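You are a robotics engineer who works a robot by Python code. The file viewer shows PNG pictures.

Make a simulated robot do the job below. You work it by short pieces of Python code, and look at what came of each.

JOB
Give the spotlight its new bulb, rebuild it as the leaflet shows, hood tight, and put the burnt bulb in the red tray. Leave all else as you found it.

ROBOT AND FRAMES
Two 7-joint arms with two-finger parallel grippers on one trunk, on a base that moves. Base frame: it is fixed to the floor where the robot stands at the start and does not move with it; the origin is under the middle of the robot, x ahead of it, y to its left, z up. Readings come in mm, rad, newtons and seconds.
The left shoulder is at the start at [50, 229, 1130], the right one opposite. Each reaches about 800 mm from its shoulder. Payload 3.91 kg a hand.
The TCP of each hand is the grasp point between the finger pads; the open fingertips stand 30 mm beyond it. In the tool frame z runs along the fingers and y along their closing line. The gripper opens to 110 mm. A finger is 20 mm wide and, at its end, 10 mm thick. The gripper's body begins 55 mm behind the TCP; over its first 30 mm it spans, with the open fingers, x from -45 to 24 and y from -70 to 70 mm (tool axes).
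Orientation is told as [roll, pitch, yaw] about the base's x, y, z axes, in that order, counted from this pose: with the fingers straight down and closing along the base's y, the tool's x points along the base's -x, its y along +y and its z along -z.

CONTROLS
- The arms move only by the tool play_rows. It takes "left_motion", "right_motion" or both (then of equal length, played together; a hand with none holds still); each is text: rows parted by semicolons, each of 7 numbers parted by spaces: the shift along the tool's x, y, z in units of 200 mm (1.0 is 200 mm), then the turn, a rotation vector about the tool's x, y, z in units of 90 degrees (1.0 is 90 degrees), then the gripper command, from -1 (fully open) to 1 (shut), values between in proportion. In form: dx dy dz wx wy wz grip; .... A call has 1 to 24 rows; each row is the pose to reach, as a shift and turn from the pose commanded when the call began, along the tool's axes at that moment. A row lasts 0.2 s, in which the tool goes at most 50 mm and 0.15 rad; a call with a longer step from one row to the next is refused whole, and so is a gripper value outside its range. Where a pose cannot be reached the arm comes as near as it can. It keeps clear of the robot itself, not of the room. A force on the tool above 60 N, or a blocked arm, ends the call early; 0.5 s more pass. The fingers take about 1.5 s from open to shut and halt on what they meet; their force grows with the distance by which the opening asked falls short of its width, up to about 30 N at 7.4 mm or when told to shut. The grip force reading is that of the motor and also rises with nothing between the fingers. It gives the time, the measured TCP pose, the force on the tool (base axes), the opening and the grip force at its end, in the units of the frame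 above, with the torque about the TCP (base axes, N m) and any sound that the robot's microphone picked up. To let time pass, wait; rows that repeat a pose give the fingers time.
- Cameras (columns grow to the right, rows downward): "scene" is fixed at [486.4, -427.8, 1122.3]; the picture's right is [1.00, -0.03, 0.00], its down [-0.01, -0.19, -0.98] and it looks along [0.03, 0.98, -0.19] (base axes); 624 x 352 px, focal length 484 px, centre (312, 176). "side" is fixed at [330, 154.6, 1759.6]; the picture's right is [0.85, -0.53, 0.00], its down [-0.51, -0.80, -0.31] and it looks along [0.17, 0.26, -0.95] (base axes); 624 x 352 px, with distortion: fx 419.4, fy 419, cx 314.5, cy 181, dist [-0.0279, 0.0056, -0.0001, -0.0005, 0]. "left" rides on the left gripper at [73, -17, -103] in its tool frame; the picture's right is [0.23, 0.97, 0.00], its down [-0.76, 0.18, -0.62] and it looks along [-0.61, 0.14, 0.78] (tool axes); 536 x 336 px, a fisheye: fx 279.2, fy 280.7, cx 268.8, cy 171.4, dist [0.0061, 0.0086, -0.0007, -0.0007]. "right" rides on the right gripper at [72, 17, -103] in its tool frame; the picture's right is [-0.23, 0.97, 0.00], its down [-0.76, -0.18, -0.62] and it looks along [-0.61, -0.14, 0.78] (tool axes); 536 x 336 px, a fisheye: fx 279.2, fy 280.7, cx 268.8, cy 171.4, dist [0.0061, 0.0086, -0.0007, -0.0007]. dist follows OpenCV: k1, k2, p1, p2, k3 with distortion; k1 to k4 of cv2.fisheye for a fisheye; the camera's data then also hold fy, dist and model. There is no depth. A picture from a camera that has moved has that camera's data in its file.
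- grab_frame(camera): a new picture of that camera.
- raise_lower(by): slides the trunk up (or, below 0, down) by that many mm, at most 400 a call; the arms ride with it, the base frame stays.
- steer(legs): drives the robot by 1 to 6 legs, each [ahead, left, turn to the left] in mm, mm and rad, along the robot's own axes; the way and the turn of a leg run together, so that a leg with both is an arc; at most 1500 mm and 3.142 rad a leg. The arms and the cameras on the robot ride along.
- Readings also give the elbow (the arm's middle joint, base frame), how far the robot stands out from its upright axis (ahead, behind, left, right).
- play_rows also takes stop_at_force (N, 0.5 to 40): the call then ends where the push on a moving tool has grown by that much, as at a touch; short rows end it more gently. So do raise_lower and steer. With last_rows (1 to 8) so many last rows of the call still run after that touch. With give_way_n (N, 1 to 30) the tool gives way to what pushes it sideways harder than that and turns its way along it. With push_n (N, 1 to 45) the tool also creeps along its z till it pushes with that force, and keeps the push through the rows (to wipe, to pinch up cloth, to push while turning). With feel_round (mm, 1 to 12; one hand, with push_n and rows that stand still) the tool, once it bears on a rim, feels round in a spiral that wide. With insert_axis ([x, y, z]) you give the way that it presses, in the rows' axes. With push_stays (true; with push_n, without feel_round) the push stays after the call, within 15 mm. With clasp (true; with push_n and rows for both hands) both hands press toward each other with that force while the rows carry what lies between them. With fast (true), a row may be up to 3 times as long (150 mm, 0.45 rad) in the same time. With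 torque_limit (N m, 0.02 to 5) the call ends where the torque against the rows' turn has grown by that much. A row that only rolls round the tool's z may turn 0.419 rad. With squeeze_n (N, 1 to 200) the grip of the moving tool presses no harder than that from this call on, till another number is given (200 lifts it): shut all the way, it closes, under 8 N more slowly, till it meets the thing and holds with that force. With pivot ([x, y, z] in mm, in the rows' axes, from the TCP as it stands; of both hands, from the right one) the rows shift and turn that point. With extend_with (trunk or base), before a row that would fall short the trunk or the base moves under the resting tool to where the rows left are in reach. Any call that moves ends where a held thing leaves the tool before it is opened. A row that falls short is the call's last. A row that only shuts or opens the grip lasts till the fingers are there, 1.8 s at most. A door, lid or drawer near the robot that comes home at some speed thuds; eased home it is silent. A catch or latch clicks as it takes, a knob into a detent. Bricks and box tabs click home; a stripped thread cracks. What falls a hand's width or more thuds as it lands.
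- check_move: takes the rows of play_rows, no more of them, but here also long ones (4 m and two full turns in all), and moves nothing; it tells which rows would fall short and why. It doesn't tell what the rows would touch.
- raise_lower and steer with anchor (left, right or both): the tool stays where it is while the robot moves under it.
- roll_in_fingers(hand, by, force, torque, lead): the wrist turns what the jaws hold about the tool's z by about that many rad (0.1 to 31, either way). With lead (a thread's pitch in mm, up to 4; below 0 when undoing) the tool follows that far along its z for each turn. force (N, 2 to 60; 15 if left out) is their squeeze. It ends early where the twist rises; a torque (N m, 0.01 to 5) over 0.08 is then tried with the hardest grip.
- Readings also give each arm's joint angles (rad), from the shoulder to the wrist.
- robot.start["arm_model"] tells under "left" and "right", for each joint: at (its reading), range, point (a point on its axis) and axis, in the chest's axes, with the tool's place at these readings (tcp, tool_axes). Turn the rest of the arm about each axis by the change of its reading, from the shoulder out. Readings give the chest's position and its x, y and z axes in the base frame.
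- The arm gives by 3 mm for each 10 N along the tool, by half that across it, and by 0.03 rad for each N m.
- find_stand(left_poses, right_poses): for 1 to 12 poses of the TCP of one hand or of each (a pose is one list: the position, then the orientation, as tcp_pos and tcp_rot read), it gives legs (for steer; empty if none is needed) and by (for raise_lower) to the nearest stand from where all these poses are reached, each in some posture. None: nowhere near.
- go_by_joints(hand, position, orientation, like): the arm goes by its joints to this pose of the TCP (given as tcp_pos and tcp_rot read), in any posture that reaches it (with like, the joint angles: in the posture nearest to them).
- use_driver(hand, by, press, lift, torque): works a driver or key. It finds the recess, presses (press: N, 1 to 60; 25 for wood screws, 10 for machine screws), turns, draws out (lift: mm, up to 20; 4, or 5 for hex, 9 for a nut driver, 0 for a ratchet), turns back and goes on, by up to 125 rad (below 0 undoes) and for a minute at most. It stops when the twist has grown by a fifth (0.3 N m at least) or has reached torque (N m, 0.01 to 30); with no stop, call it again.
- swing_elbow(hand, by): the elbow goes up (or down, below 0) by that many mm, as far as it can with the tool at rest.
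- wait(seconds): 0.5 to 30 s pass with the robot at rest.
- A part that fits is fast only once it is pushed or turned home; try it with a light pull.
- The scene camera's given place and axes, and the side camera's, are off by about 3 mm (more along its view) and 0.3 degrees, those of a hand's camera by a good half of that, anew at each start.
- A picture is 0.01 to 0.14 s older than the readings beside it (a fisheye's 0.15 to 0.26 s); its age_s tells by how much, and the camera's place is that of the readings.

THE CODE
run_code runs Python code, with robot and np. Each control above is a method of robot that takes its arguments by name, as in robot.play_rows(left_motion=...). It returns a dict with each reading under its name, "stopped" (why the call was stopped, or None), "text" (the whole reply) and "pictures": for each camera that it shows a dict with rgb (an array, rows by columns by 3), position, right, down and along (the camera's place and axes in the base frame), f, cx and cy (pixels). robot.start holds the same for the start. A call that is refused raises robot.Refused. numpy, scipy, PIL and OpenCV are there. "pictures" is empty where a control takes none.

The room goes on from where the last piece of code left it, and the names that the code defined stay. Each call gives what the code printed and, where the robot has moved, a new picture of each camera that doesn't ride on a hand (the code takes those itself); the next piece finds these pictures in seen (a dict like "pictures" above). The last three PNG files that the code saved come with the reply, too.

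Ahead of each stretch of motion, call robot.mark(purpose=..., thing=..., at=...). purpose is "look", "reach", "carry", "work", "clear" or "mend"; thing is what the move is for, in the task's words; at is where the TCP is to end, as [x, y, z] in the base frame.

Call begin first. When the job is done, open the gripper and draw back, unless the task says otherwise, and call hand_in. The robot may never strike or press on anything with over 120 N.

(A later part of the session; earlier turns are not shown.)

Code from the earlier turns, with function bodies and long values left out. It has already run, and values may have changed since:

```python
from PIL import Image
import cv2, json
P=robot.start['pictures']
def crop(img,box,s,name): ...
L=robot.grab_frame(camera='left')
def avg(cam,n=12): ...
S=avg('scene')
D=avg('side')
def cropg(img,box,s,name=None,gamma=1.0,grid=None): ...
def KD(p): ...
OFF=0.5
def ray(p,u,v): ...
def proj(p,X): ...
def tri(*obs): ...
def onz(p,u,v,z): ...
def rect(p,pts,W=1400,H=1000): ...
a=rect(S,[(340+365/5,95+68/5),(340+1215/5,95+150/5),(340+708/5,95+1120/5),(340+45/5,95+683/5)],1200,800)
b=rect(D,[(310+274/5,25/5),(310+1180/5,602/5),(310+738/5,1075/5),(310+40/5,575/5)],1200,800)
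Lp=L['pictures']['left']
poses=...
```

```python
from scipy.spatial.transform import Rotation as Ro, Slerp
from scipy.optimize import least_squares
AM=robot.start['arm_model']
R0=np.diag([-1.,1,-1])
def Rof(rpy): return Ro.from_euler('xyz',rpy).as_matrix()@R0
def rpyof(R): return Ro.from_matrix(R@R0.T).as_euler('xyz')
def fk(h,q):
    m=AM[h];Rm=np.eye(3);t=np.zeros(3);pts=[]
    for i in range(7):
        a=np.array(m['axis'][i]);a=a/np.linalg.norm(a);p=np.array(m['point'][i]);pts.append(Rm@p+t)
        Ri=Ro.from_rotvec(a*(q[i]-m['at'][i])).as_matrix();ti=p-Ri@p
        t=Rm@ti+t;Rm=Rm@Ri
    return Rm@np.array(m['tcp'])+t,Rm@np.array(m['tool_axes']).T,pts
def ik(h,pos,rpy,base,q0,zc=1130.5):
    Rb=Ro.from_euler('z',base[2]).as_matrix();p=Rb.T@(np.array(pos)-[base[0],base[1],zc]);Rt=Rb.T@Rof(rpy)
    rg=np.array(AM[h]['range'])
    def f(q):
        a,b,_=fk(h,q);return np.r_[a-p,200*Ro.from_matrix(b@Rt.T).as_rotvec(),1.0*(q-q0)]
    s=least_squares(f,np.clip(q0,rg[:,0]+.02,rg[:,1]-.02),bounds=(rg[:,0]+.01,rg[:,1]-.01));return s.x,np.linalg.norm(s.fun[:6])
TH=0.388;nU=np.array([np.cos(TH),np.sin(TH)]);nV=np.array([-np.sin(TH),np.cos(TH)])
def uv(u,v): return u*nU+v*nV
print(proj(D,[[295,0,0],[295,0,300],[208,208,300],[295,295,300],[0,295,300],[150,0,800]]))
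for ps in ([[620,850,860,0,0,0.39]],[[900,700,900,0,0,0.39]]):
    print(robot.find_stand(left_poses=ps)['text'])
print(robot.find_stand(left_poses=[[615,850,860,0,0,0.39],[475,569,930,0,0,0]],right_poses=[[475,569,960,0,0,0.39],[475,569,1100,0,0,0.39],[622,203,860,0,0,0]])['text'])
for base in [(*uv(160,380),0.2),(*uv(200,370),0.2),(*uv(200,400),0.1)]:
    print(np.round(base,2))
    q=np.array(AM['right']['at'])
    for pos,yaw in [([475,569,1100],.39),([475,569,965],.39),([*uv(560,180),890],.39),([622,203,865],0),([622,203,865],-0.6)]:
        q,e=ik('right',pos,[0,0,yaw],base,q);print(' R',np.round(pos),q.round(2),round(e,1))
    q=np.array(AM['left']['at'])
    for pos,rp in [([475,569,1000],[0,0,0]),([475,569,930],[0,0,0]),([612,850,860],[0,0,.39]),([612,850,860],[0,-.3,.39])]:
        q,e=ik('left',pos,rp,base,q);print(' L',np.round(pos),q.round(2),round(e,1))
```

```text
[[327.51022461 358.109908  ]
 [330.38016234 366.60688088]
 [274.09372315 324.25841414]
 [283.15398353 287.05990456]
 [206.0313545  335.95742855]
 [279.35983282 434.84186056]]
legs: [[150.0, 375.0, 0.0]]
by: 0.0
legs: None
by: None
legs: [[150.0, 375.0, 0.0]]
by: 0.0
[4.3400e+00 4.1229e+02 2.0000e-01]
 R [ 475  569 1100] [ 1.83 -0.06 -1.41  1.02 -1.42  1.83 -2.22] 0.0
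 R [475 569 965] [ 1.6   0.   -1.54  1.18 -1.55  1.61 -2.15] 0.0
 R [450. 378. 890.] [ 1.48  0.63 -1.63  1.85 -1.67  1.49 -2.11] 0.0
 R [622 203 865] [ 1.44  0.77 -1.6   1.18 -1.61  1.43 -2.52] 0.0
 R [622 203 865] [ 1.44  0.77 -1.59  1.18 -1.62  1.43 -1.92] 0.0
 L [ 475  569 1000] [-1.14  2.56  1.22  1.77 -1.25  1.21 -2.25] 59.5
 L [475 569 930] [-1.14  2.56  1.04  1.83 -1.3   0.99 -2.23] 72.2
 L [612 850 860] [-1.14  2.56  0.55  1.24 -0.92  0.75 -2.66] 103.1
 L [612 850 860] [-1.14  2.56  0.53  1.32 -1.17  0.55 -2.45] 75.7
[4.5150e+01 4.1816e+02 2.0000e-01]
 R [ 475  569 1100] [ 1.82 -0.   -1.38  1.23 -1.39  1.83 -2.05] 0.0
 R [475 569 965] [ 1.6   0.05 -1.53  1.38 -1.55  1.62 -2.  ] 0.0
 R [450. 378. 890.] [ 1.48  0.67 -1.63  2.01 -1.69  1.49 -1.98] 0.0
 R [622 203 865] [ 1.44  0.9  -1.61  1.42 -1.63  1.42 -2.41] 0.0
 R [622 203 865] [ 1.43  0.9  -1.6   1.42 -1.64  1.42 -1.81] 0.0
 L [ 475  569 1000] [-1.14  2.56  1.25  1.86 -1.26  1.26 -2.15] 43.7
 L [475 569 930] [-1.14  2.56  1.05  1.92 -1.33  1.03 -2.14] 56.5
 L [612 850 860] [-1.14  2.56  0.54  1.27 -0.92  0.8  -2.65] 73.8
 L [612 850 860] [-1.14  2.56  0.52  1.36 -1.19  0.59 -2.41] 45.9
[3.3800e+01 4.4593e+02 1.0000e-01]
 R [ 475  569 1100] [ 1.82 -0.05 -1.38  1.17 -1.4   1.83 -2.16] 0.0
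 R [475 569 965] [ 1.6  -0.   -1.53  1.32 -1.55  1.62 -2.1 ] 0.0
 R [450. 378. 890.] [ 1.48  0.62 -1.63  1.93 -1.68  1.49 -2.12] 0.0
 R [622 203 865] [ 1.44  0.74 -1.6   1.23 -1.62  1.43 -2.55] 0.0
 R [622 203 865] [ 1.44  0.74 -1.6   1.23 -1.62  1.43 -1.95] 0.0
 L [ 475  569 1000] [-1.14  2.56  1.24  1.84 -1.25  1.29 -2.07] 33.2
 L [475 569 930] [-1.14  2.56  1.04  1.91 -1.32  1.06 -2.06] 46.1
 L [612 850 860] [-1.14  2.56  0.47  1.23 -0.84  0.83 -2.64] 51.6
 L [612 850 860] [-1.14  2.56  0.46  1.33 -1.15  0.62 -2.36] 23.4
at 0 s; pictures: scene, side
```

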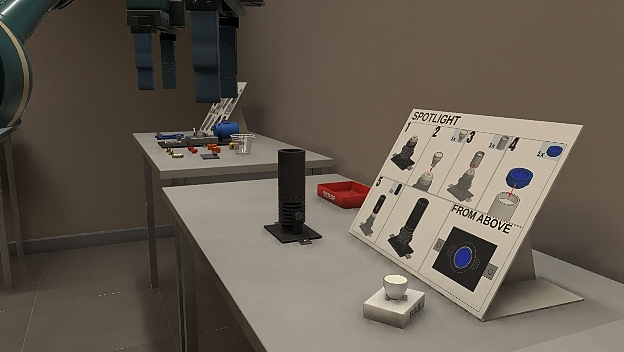

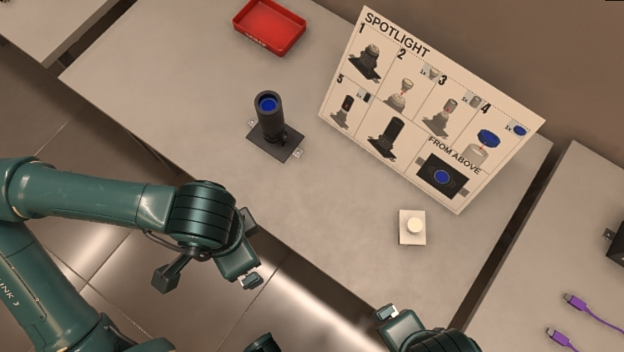

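```python
robot.mark(purpose="reach",thing="hood",at=[460,524,1134])
r=robot.steer(legs=[[45,480,0]])
print(r['text'])
Rc=avg('right',6);Lc=avg('left',6)
cropg(Rc['rgb'],(0,0,536,336),2.5,'a.png',0.7,50)
cropg(Lc['rgb'],(0,0,536,336),2.5,'b.png',0.7,50)
```

```text
time: 4.6
left_tcp_pos: [329.1, 784.9, 1140.4]
left_tcp_rot: [0.0, 0.001, 0.003]
left_ft_force: [0.5, -0.3, -0.1]
left_ft_torque: [-0.02, 0.01, 0.04]
left_gripper_width: 110.1
left_grip_force: 0.0
left_joint angles: [0.094, 2.11, 0.421, 2.182, -0.838, 1.634, -2.414]
left_elbow: [96.7, 971.2, 1295.6]
right_tcp_pos: [458.5, 524.5, 1135.8]
right_tcp_rot: [0.0, -0.001, 0.001]
right_ft_force: [0.1, -0.5, 0.3]
right_ft_torque: [-0.02, -0.01, 0.0]
right_gripper_width: 110.0
right_grip_force: 0.0
right_joint angles: [1.876, 0.073, -1.326, 1.388, -1.307, 1.88, -1.749]
right_elbow: [388.3, 247.7, 1229.6]
trunk travel left (down, up): [-350.0, 153.0]
robot x, y, heading: [41.2, 476.7, 0.0]
stands out: [460.0, 295.0, 566.0, 295.0]
chest position: [45.7, 479.1, 1130.4]
chest axes: [[1.0, 0.0029, -0.0003], [-0.0029, 1.0, -0.0002], [0.0003, 0.0002, 1.0]]
at 5 s; pictures: scene, side, a.png, b.png
```

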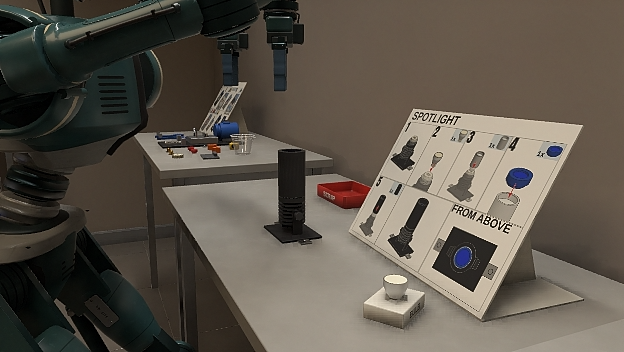

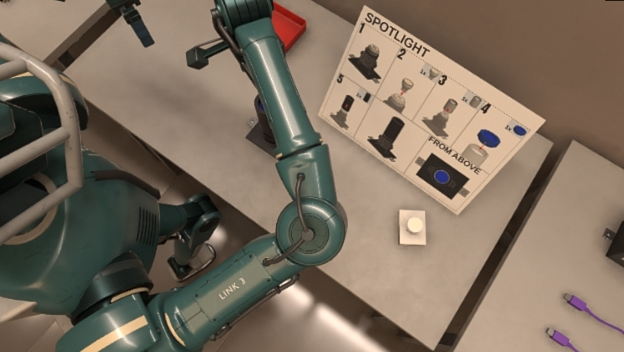

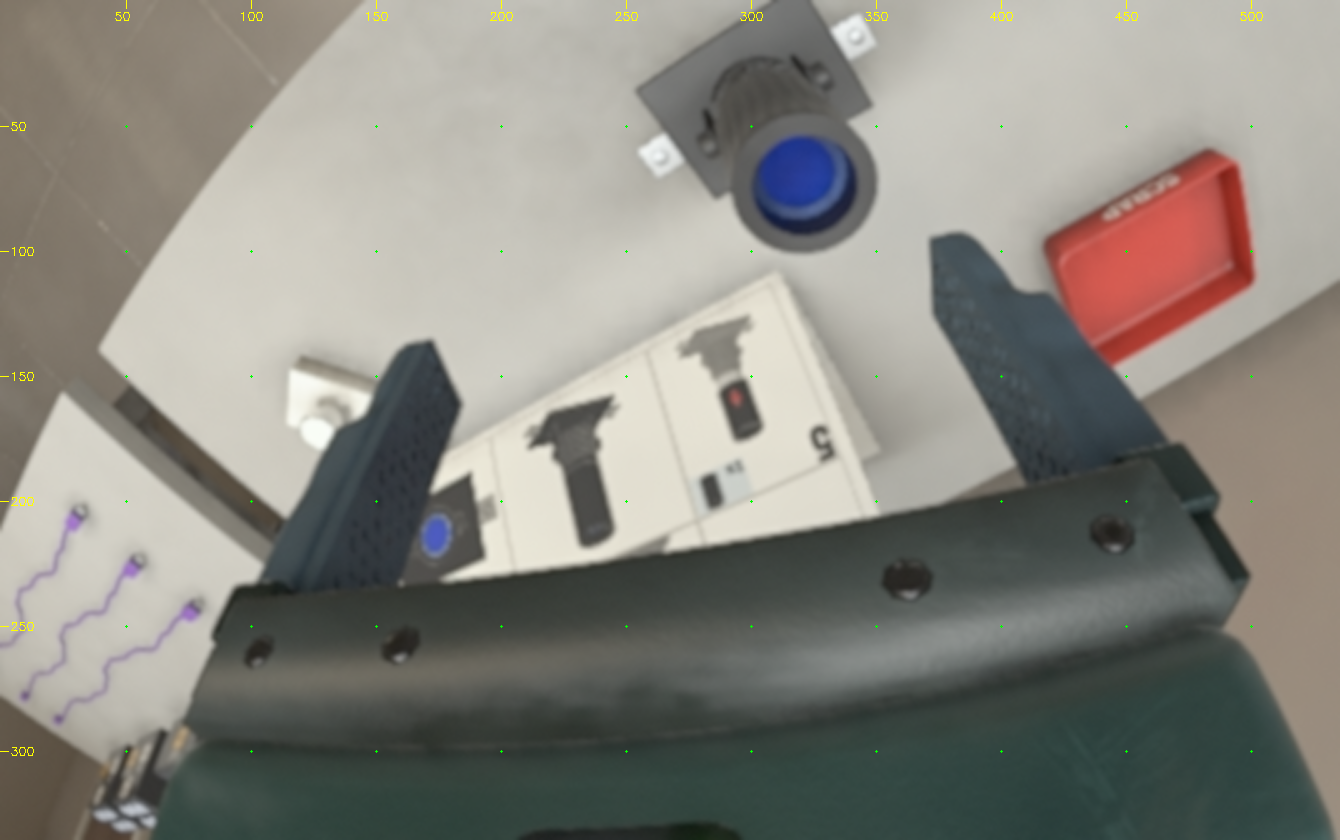

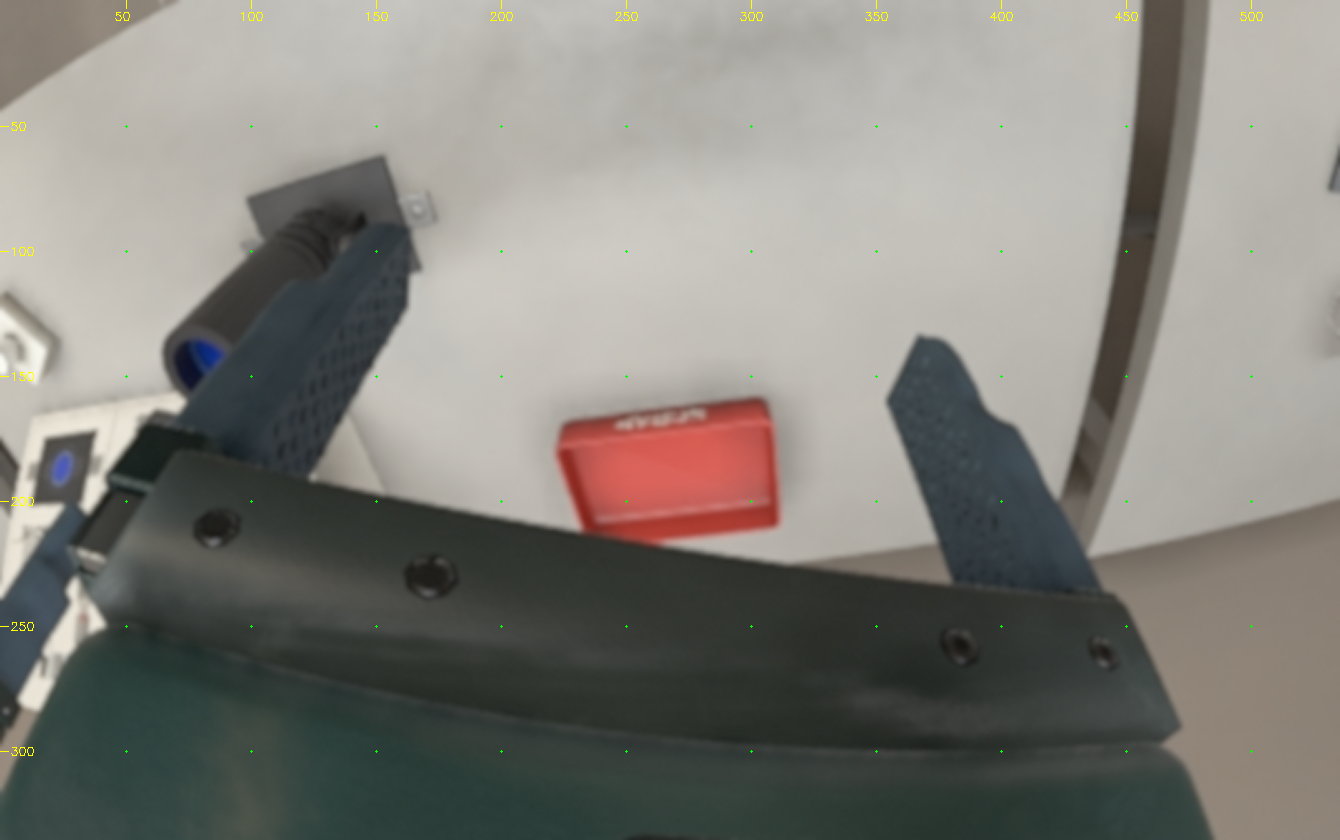

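```python
from scipy.ndimage import map_coordinates, gaussian_filter1d
def samp(p,X):
    q=proj(p,X);im=np.asarray(p['rgb'],float)
    return np.stack([map_coordinates(im[...,c],[q[:,1],q[:,0]],order=1,mode='nearest') for c in range(3)],-1)
def ortho(p,c,z,half=40,res=0.1,gamma=0.7,name=None,circles=()):
    # top view: up = +x, left = +y
    n=int(2*half/res);g=(np.arange(n)+.5)*res-half
    X=np.stack([c[0]-g[:,None]+0*g[None,:],c[1]-g[None,:]+0*g[:,None],np.full((n,n),z)],-1).reshape(-1,3)
    q=proj(p,X).reshape(n,n,2).astype(np.float32)
    a=cv2.remap(np.asarray(p['rgb'],np.float32),q[...,0],q[...,1],cv2.INTER_CUBIC)
    a=(255*(np.clip(a,0,255)/255)**gamma).astype(np.uint8).copy()
    for i in range(-int(half//10),int(half//10)+1):
        for j in range(-int(half//10),int(half//10)+1):
            cv2.circle(a,(int(n/2+i*10/res),int(n/2+j*10/res)),2 if (i or j) else 3,(0,255,0) if (i or j) else (255,0,0),-1)
    for (x,y,rr) in circles: cv2.circle(a,(int(n/2-(y-c[1])/res),int(n/2-(x-c[0])/res)),int(rr/res),(255,255,0),1)
    if name: Image.fromarray(a).save(name)
    return a
def fitc(p,c,z,r,w=3,angs=None,sign=0,fixr=False,it=2):
    c=np.array(c[:2],float)
    angs=np.radians(np.arange(0,360,5) if angs is None else np.array(angs))
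    for k in range(it):
        pts=[]
        rs=np.arange(r-w,r+w,0.05)
        for a in angs:
            d=np.array([np.cos(a),np.sin(a)])
            s=samp(p,np.c_[c+rs[:,None]*d,np.full(len(rs),z)])
            g=gaussian_filter1d(s,8,axis=0,order=1,mode='nearest')
            g=np.linalg.norm(g,axis=1) if sign==0 else sign*g.mean(1)
            i=np.argmax(g);pts.append(c+rs[i]*d)
        pts=np.array(pts)
        s=least_squares(lambda v:np.linalg.norm(pts-v[:2],axis=1)-(r if fixr else v[2]),[*c,r],loss='cauchy',f_scale=0.2)
        c=s.x[:2];r=r if fixr else s.x[2]
    return np.round([*c,r,np.median(np.abs(s.fun))],2)
print(onz(Rc,321.5,72.5,981))
for z in (978,981,984): print(z,fitc(Rc,onz(Rc,321.5,72.5,z),z,28,angs=range(-100,100,5),sign=1),fitc(Rc,onz(Rc,321.5,72.5,z),z,20,angs=range(-80,90,5),sign=1))
print(tri((Rc,254,36),(S,281.5,241.5),(D,283,163.3),(Lc,98,79)))
print(tri((Rc,321.5,72.5),(S,291.2,150)))
Rc0=Rc;Lc0=Lc
ortho(Rc,[475,569],981,name='a.png')
```

```text
[480.3 572.1 981. ]
978 [4.8296e+02 5.7249e+02 2.8900e+01 7.0000e-02] [4.8303e+02 5.7246e+02 2.0690e+01 8.0000e-02]
981 [4.8188e+02 5.7213e+02 2.8530e+01 5.0000e-02] [4.8191e+02 5.7208e+02 2.0460e+01 8.0000e-02]
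984 [4.8077e+02 5.7177e+02 2.8200e+01 5.0000e-02] [4.8083e+02 5.7173e+02 2.0200e+01 7.0000e-02]
(array([458.4, 498.7, 807.5]), [5.7, 4.8, 2.2, 2.2])
(array([476.7, 571.7, 981.6]), [3.2, 3.2])
at 5 s; pictures: a.png
```

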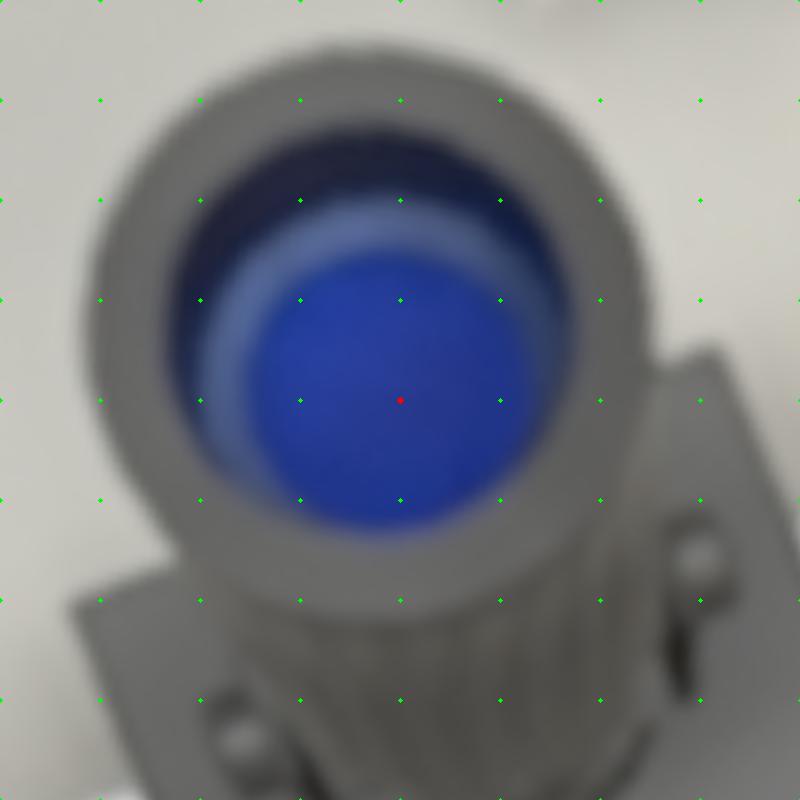

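```python
np.set_printoptions(suppress=True,precision=3,linewidth=160)
last=r
CMD={h:[np.array(r[h+'_tcp_pos'],float),Rof(r[h+'_tcp_rot']),-1.0] for h in ('left','right')}
def gw(w): return float(np.clip(1-2*w/110,-1,1))
def show(r,h='right'):
    print('t',r['time'],'pos',r[h+'_tcp_pos'],'rot',r[h+'_tcp_rot'],'F',r[h+'_ft_force'],'T',r[h+'_ft_torque'],'w',r[h+'_gripper_width'],'gf',r[h+'_grip_force'],'q',r[h+'_joint angles'],'stopped',r['stopped'])
    known=('time','left_','right_','trunk','robot x','stands','chest')
    for l in r['text'].split('\n'):
        if l.strip() and (not l.startswith(known) or 'mean' in l): print('   |',l)
def rowstr(p0,Rr0,poses):
    out=[]
    for p,Rm,g in poses:
        d=Rr0.T@(p-p0)/200;w=Ro.from_matrix(Rr0.T@Rm).as_rotvec()/(np.pi/2)
        out.append(' '.join('%.5f'%v for v in [*d,*w,g]))
    return '; '.join(out)
def path(p0,Rr0,g0,wps,step=40,astep=0.14):
    # wps: (pos, rpy|None, grip|None[, step])
    poses=[];p,Rm,g=p0,Rr0,g0
    for w in wps:
        p1=np.array(w[0],float);R1=Rm if w[1] is None else Rof(w[1]);g1=g if w[2] is None else w[2];st=w[3] if len(w)>3 else step
        rv=Ro.from_matrix(Rm.T@R1).as_rotvec()
        n=max(1,int(np.ceil(np.linalg.norm(p1-p)/st)),int(np.ceil(np.linalg.norm(rv)/astep)))
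        for i in range(1,n+1): poses.append((p+(p1-p)*i/n,Rm@Ro.from_rotvec(rv*i/n).as_matrix(),g1))
        p,Rm,g=p1,R1,g1
    return poses
def sync(h,r=None):
    r=r or last;CMD[h][0]=np.array(r[h+'_tcp_pos'],float);CMD[h][1]=Rof(r[h+'_tcp_rot'])
def go(h,wps,check=False,**kw):
    global last
    p0,Rr0,g0=CMD[h];poses=path(p0,Rr0,g0,wps);s=rowstr(p0,Rr0,poses)
    if check: print(len(poses),robot.check_move(**{h+'_motion':s})['text']);return
    r=robot.play_rows(**{h+'_motion':s},**kw);last=r
    CMD[h]=list(poses[-1])
    if r['stopped'] or 'push_n' in kw or 'give_way_n' in kw: sync(h,r)
    show(r,h);return r
S1=avg('scene',6)
print(proj(S1,[[458.5-10,524.5-60,1105.8],[458.5+10,524.5-60,1105.8],[458.5-10,524.5+60,1105.8],[458.5+10,524.5+60,1105.8]]))
cropg(S1['rgb'],(255,30,315,100),12,'b.png',0.55,10)
robot.mark(purpose="reach",thing="hood",at=[480,571,965])
go('right',[([480,571,1030],[0,0,-0.6],gw(85))])
Rc=avg('right',6);Rc1=Rc
for z in (978,981,984): print(z,fitc(Rc,[481,572],z,28,angs=range(-130,70,5),sign=1),fitc(Rc,[481,572],z,20,angs=range(-110,50,5),sign=1))
cropg(Rc['rgb'],(0,0,536,336),2.5,'a.png',0.7,50)
ortho(Rc,[480,571],981,name='c.png')
```

```text
[[276.009  89.912]
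 [287.045  89.906]
 [278.475  88.815]
 [288.205  88.811]]
t 6.2 pos [479.8, 569.7, 1026.2] rot [-0.001, -0.003, -0.598] F [-1.1, -0.5, -0.2] T [0.04, -0.04, -0.01] w 85.1 gf 0.0 q [1.782, -0.033, -1.557, 1.312, -1.368, 1.634, -1.189] stopped None
   | right joints allow a turn about the tool's z of: [4.538, -1.745]
978 [482.14 568.99  29.04   0.04] [482.12 569.06  20.92   0.06]
981 [481.14 570.09  28.45   0.04] [481.08 570.17  20.52   0.05]
984 [480.09 571.2   27.88   0.05] [480.04 571.28  20.11   0.06]
at 6 s; pictures: scene, side, b.png, a.png, c.png
```

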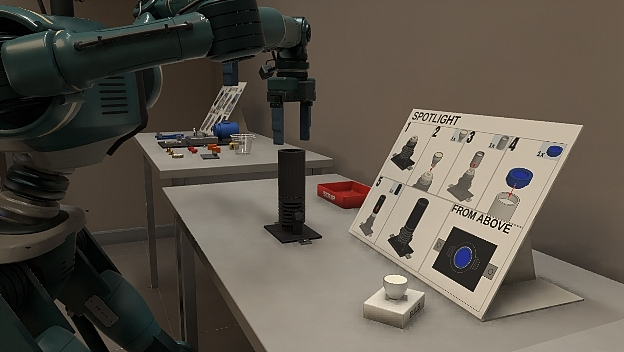

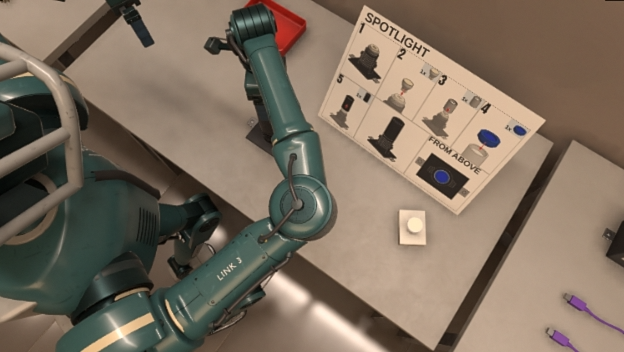

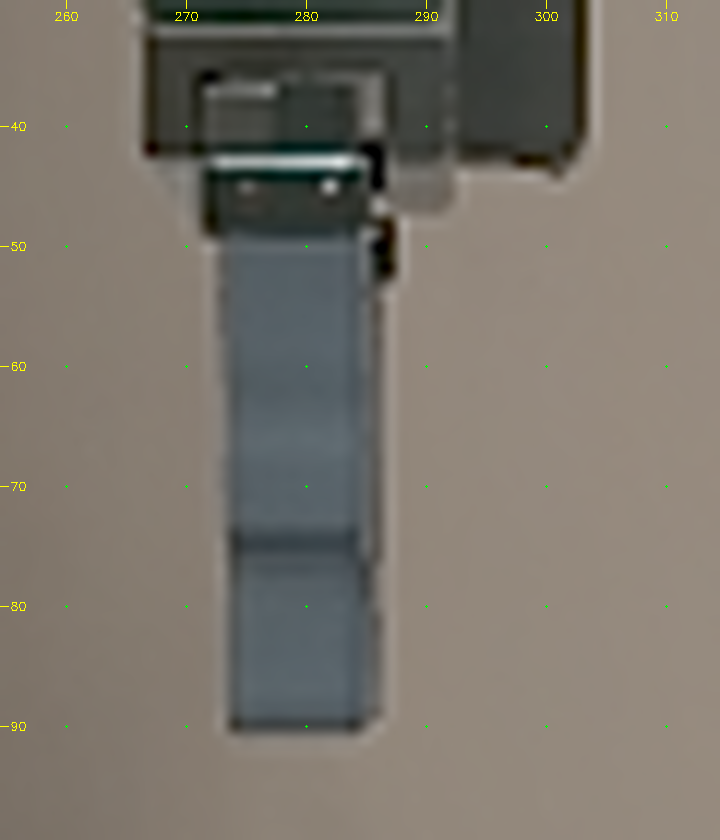

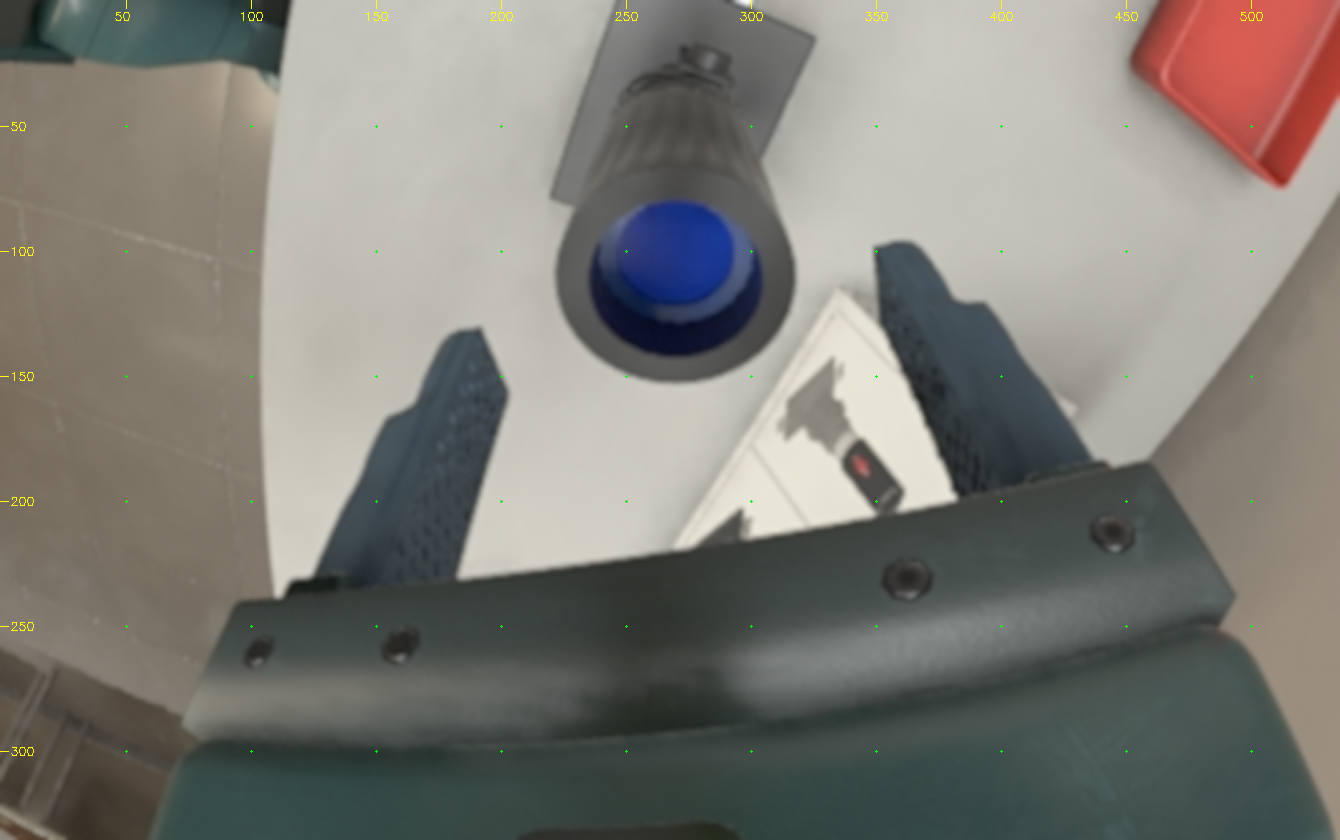

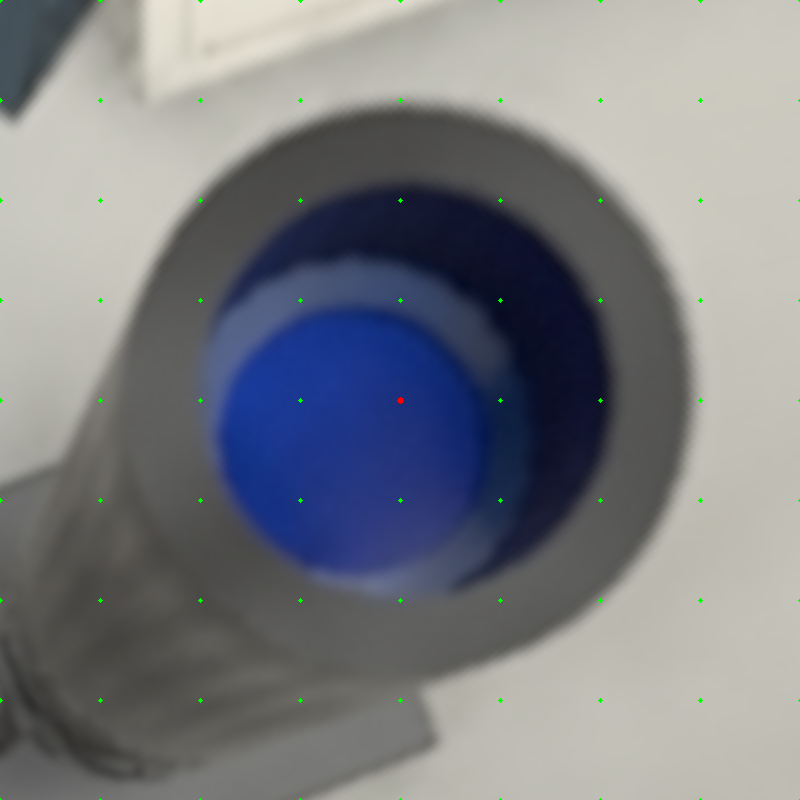

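```python
def totool(p,r,h):
    Rm=Rof(r[h+'_tcp_rot']);q=dict(p)
    q['position']=Rm.T@(p['position']-np.array(r[h+'_tcp_pos']))
    for k in ('right','down','along'): q[k]=Rm.T@p[k]
    return q
T0=totool(Rc0,r,'right');T1=totool(Rc1,last,'right');Ts=totool(P['right'],robot.start,'right')
for T in (T0,T1,Ts): print(T['position'],T['right'],T['down'],T['along'])
for T,w in ((T0,110),(T1,85.1)):
    print(proj(T,[[10,-w/2,30],[-10,-w/2,30],[10,w/2,30],[-10,w/2,30]]))
a=np.hstack([cropg(T0['rgb'],(145,125,195,175),14,None,0.6,10),cropg(T0['rgb'],(355,85,405,135),14,None,0.6,10)])
b=np.hstack([cropg(T1['rgb'],(165,120,215,170),14,None,0.6,10),cropg(T1['rgb'],(335,88,385,138),14,None,0.6,10)])
Image.fromarray(np.vstack([a,b])).save('a.png')
def fkw(r,h):
    a,b,_=fk(h,r[h+'_joint angles']);return a
print(last['text'])
print(fkw(r,'right'),fkw(last,'right'))
S2=avg('scene',6)
cropg(S2['rgb'],(255,95,330,170),12,'b.png',0.55,10)
```

```text
[  70.982   17.371 -100.671] [-0.226  0.974  0.001] [-0.764 -0.176 -0.621] [-0.605 -0.141  0.784]
[  71.924   17.121 -102.733] [-0.225  0.974  0.001] [-0.763 -0.175 -0.622] [-0.606 -0.141  0.783]
[  72.814   16.727 -103.173] [-0.227  0.974 -0.001] [-0.763 -0.179 -0.622] [-0.606 -0.14   0.783]
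[[167.853 131.943]
 [181.31  159.899]
 [366.573  90.412]
 [368.221 123.61 ]]
[[189.058 125.851]
 [201.442 154.497]
 [343.196  93.778]
 [346.284 126.514]]
time: 6.2
left_tcp_pos: [328.7, 784.6, 1140.6]
left_tcp_rot: [0.0, 0.001, 0.003]
left_ft_force: [0.0, -0.5, -0.5]
left_ft_torque: [0.0, -0.02, -0.02]
left_gripper_width: 110.1
left_grip_force: 0.0
left_joint angles: [0.094, 2.11, 0.422, 2.182, -0.838, 1.634, -2.414]
left_elbow: [95.0, 968.3, 1297.0]
right_tcp_pos: [479.8, 569.7, 1026.2]
right_tcp_rot: [-0.001, -0.003, -0.598]
right_ft_force: [-1.1, -0.5, -0.2]
right_ft_torque: [0.04, -0.04, -0.01]
right_gripper_width: 85.1
right_grip_force: 0.0
right_joint angles: [1.782, -0.033, -1.557, 1.312, -1.368, 1.634, -1.189]
right_elbow: [396.1, 284.4, 1193.0]
right joints allow a turn about the tool's z of: [4.538, -1.745]
trunk travel left (down, up): [-350.0, 153.0]
robot x, y, heading: [41.1, 476.6, 0.0]
stands out: [487.0, 295.0, 565.0, 295.0]
chest position: [45.3, 478.8, 1130.1]
chest axes: [[1.0, 0.0029, 0.0001], [-0.0029, 1.0, 0.0], [-0.0001, 0.0, 1.0]]
[413.853  43.888   3.706] [ 435.997   88.474 -102.945]
at 6 s; pictures: a.png, b.png
```

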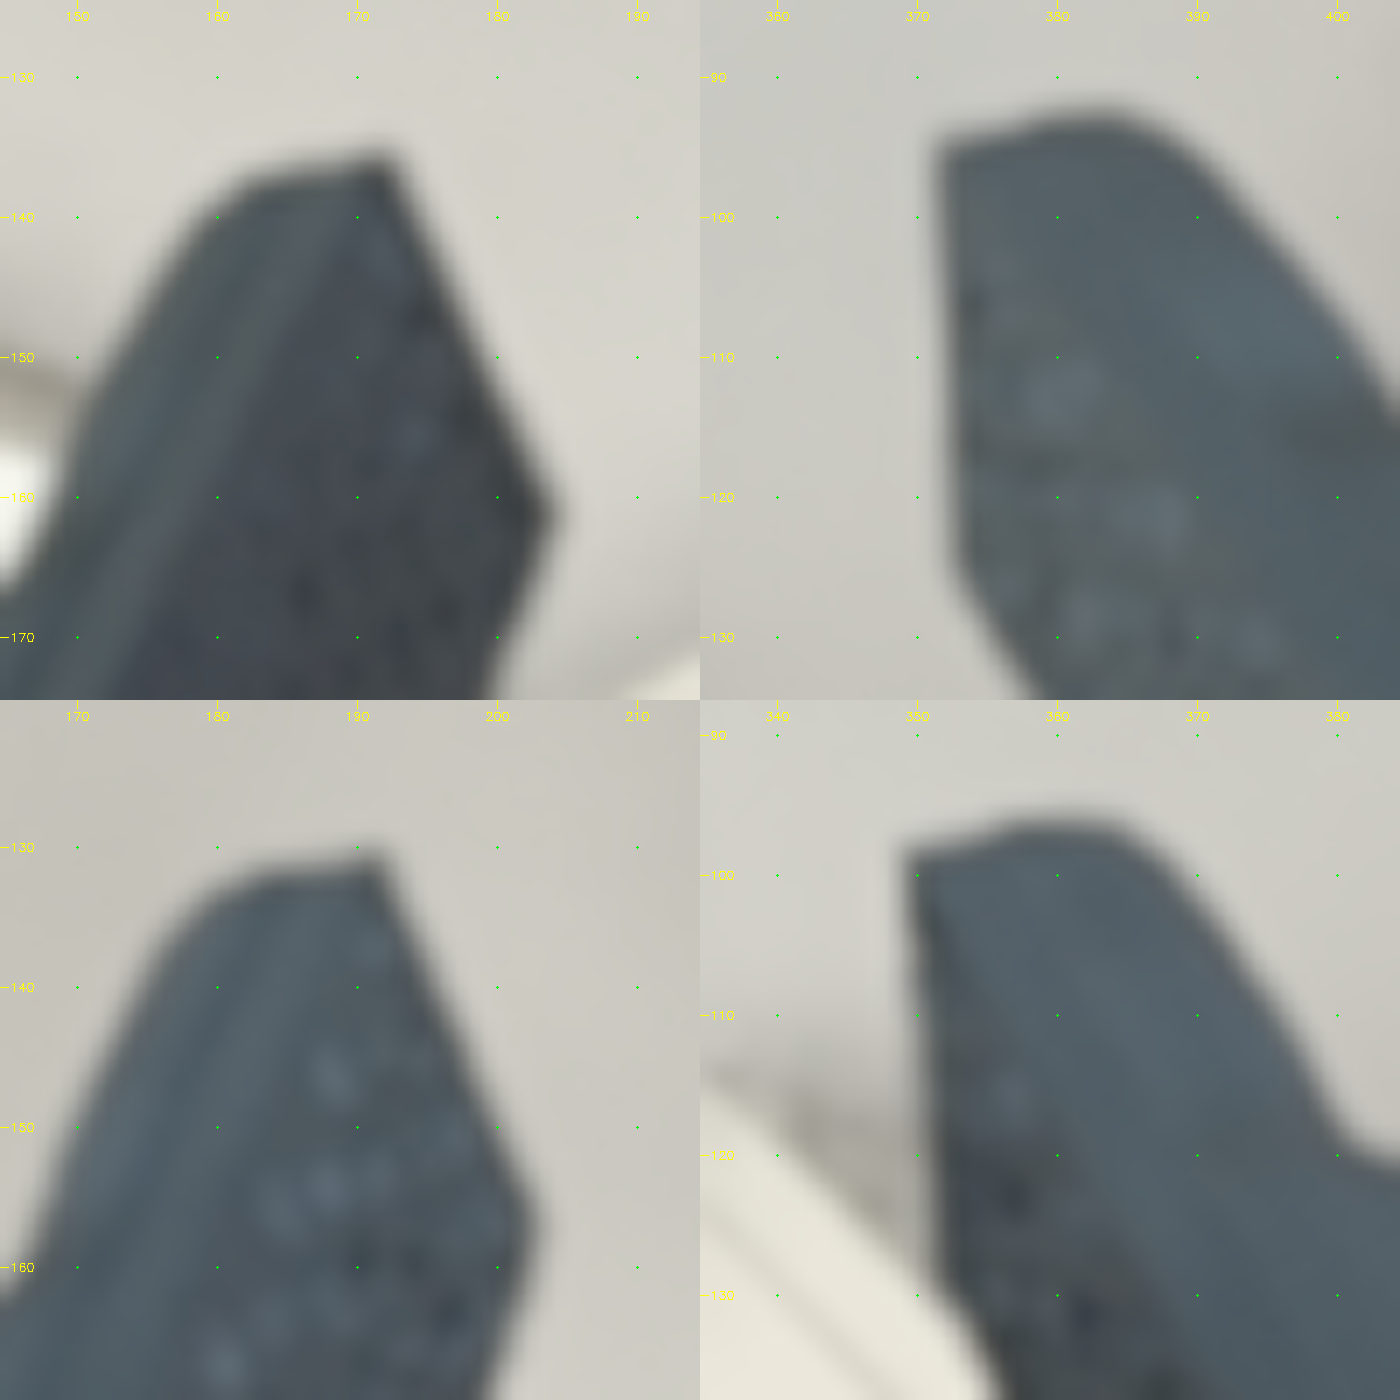

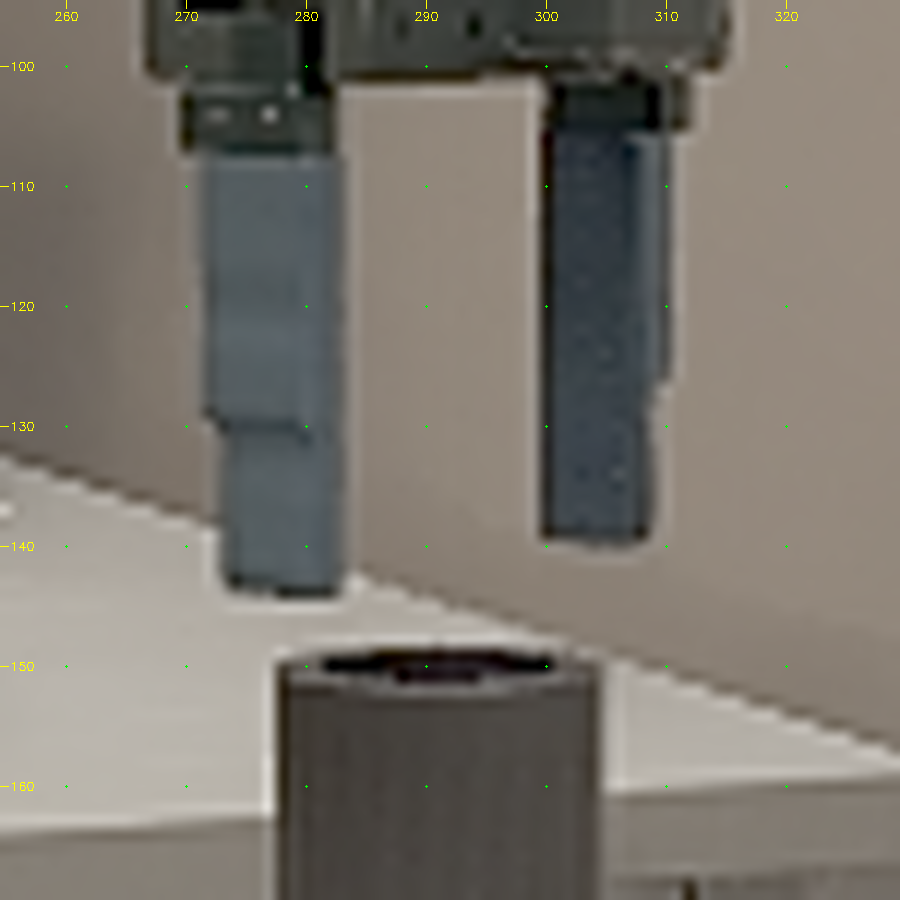

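```python
def orth(T):
    M=np.stack([T['right'],T['down'],T['along']],1);U,_,Vt=np.linalg.svd(M);return U@Vt
Mn=orth({k:(T0[k]+T1[k]+Ts[k])/3 for k in ('right','down','along')})
def mkcam(base,pos,M,rgb=None):
    q=dict(base);q['position']=np.array(pos,float);q['right'],q['down'],q['along']=M.T
    if rgb is not None:q['rgb']=rgb
    return q
fobs=[(110,[(172.7,135.0),(184.7,161.3),(371.0,94.3),(372.4,125.3)]),(85.1,[(192.1,129.9),(203.5,157.2),(348.7,97.9),(351.4,130.0)])]
def fres(v):
    c=mkcam(T1,np.array([72,17,-103])+v[:3],Ro.from_rotvec(v[3:6]).as_matrix()@Mn);o=[]
    for w,pts in fobs:
        a=v[6];z=30+v[7];y=w/2+v[8]
        o.append(((proj(c,[[a,-y,z],[-a,-y,z],[a,y,z],[-a,y,z]])-pts)/0.4).ravel())
    return np.r_[np.concatenate(o),v[:3]/1.7,v[3:6]/0.003,v[7]/0.7,v[8]/0.4]
s=least_squares(fres,[0,0,0,0,0,0,10,0,0]);print(s.x,s.fun[:16]*0.4)
CAM={'right':(np.array([72,17,-103])+s.x[:3],Ro.from_rotvec(s.x[3:6]).as_matrix()@Mn)}
CH=np.array([45.4,479.0,1130.3]);RCH=Ro.from_euler('z',0.0029).as_matrix()
def fkpose(r,h):
    a,b,_=fk(h,r[h+'_joint angles']);return CH+RCH@a,RCH@b
def wcam(p,h,pose): return mkcam(p,pose[0]+pose[1]@CAM[h][0],pose[1]@CAM[h][1])
r_drive=r;r_above=last
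for p,rr,an in ((Rc0,r_drive,range(-100,100,5)),(Rc1,r_above,range(-130,70,5))):
    po=fkpose(rr,'right');print('fk pose',po[0],rpyof(po[1]));c=wcam(p,'right',po)
    for z in (978,981,984): print(z,fitc(c,[480,570],z,28,angs=an,sign=1))
c0=wcam(Rc0,'right',fkpose(r_drive,'right'))
print('plate',onz(c0,254,36,807),onz(c0,348.5,41,807),onz(c0,286,78.5,807), 'screws',onz(c0,263.5,62,808),onz(c0,341.5,14,808))
po=fkpose(r_above,'right')
print(proj(S2,[po[0]+po[1]@np.array(x) for x in ([-10,-42.5,30],[10,42.5,30],[-10,42.5,30])]),proj(S2,[[479,569,981]]))
```

```text
[ 1.105 -1.719  1.91   0.001  0.001 -0.001  9.534 -0.324  0.327] [-0.308 -0.135  0.286  0.045  0.225  0.092 -0.024  0.31  -0.134  0.088  0.284  0.194 -0.117  0.097 -0.254 -0.748]
fk pose [ 459.124  524.088 1134.006] [-0.002 -0.     0.004]
978 [480.46 569.48  28.7    0.06]
981 [479.36 569.14  28.37   0.06]
984 [478.26 568.78  28.04   0.07]
fk pose [ 481.138  568.738 1027.355] [-0.003 -0.001 -0.597]
978 [480.77 567.51  28.93   0.04]
981 [479.76 568.62  28.35   0.04]
984 [478.73 569.72  27.78   0.04]
plate [461.3 498.5 807. ] [495.8 639.4 807. ] [539.9 531.8 807. ] screws [505. 503. 808.] [451.7 633.9 808. ]
[[286.692 144.658]
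 [301.997 139.814]
 [309.809 140.41 ]] [[293.69 149.95]]
at 6 s; pictures: none, as the robot has not moved
```

```python
def sync(h,r=None):
    r=r or last;CMD[h][0],CMD[h][1]=fkpose(r,h)
_show=show
def show(r,h='right'):
    _show(r,h);po=fkpose(r,h);print('   fk',po[0].round(1),rpyof(po[1]),'chest',r['chest position'])
def hc(h='right',n=5):
    p=avg(h,n);return wcam(p,h,fkpose(last,h))
sync('right')
AX=np.array([479.4,568.8])
go('right',[([*AX,1000],[0,0,-0.6],gw(75)),([*AX,965],None,gw(75),20),([*AX,965],None,1)])
Rc=hc();Rc2=Rc
cropg(Rc['rgb'],(0,0,536,336),2.5,'a.png',0.7,50)
print(fitc(Rc,AX,981,20.4,angs=range(-110,50,5),sign=1))
```

```text
t 8.5 pos [478.5, 571.1, 964.1] rot [0.001, 0.001, -0.602] F [-0.4, 0.1, -0.6] T [0.02, -0.02, -0.02] w 57.5 gf 30.1 q [1.682, -0.026, -1.63, 1.358, -1.447, 1.532, -1.157] stopped None
   | right joints allow a turn about the tool's z of: [4.189, -1.745]
   fk [479.3 570.2 964.8] [ 0.001  0.003 -0.603] chest [45.4, 478.8, 1130.1]
[479.35 570.5   20.56   0.11]
at 9 s; pictures: scene, side, a.png
```

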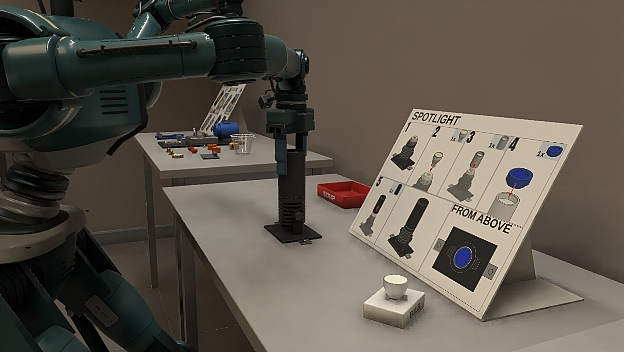

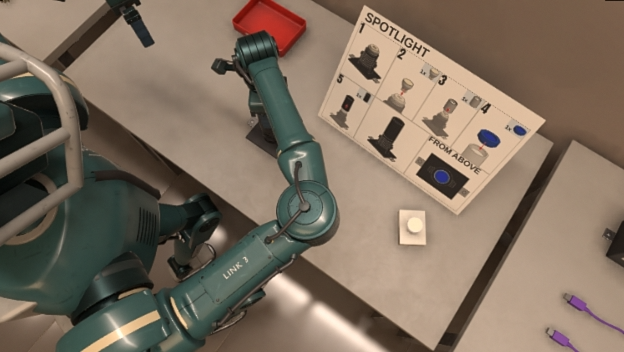

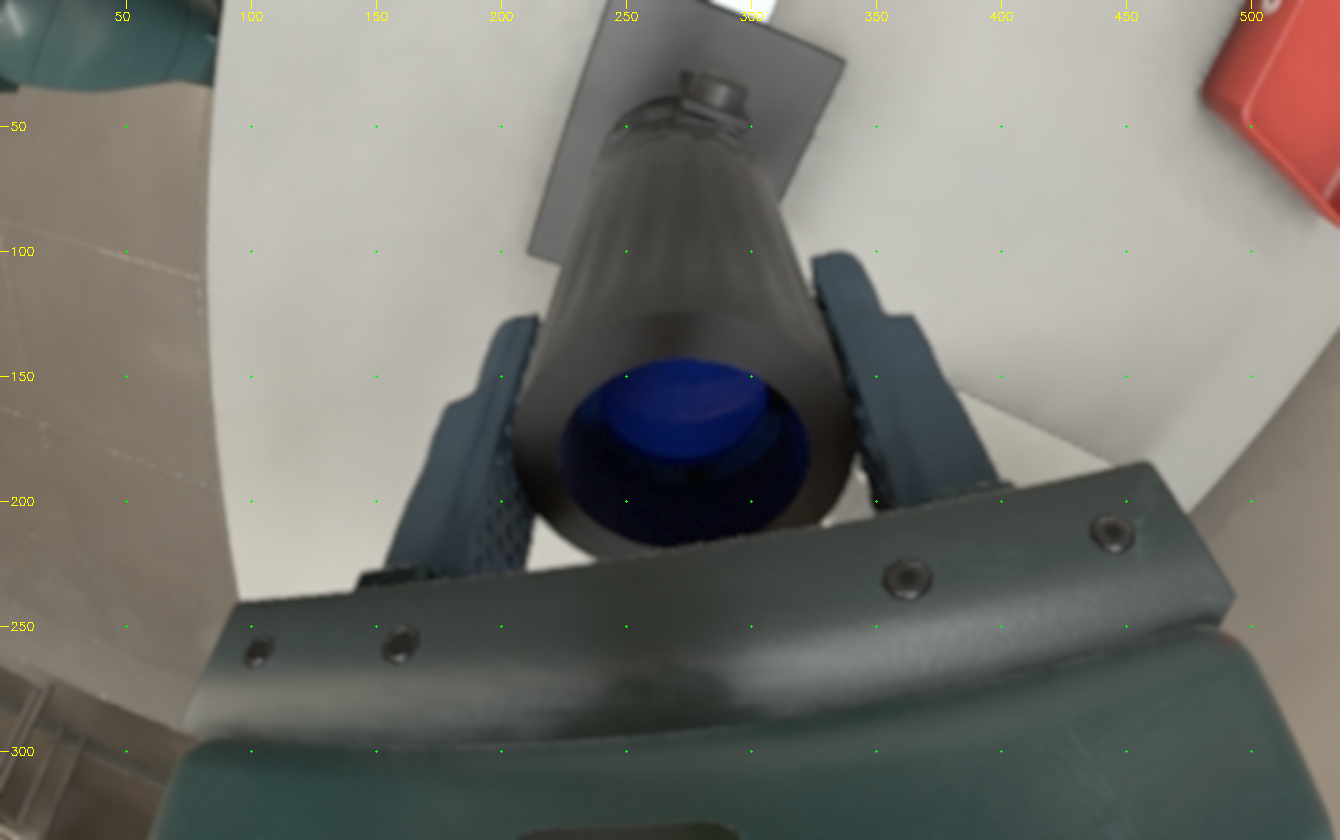

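```python
robot.mark(purpose="work",thing="hood",at=[479.4,568.8,970])
r=robot.roll_in_fingers(hand='right',by=-19,force=25,torque=1.5,lead=-3);last=r
print(r['text']);show(r)
Rc=hc()
cropg(Rc['rgb'],(0,0,536,336),2.5,'a.png',0.7,50)
S2=avg('scene',6)
cropg(S2['rgb'],(250,115,340,255),8,'b.png',0.55,10)
```

```text
time: 51.6
left_tcp_pos: [328.8, 784.6, 1140.5]
left_tcp_rot: [0.0, 0.001, 0.003]
left_ft_force: [-0.1, -0.1, -0.1]
left_mean force: [-0.03, -0.03, -0.04]
left_ft_torque: [0.0, -0.01, -0.01]
left_gripper_width: 110.1
left_grip_force: 0.0
left_joint angles: [0.094, 2.11, 0.422, 2.182, -0.838, 1.634, -2.414]
left_elbow: [95.0, 968.3, 1297.0]
right_tcp_pos: [480.1, 570.6, 973.6]
right_tcp_rot: [-0.007, 0.007, -0.439]
right_ft_force: [-0.5, -0.2, 0.1]
right_mean force: [-0.14, -0.28, -0.36]
right_ft_torque: [0.0, -0.01, 0.02]
right_gripper_width: 72.9
right_grip_force: 0.0
right_joint angles: [1.632, -0.03, -1.538, 1.347, -1.511, 1.618, -1.319]
right_elbow: [403.3, 279.0, 1148.6]
trunk travel left (down, up): [-350.0, 153.0]
robot x, y, heading: [41.1, 476.6, 0.0]
stands out: [482.0, 295.0, 565.0, 295.0]
chest position: [45.4, 478.8, 1130.1]
chest axes: [[1.0, 0.0029, 0.0], [-0.0029, 1.0, 0.0], [0.0, 0.0, 1.0]]
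fingers rolled: -19.007
strokes: 7
t 51.6 pos [480.1, 570.6, 973.6] rot [-0.007, 0.007, -0.439] F [-0.5, -0.2, 0.1] T [0.0, -0.01, 0.02] w 72.9 gf 0.0 q [1.632, -0.03, -1.538, 1.347, -1.511, 1.618, -1.319] stopped None
   | left_mean force: [-0.03, -0.03, -0.04]
   | right_mean force: [-0.14, -0.28, -0.36]
   | fingers rolled: -19.007
   | strokes: 7
   fk [479.  570.5 974. ] [-0.005  0.006 -0.44 ] chest [45.4, 478.8, 1130.1]
at 52 s; pictures: scene, side, a.png, b.png
```

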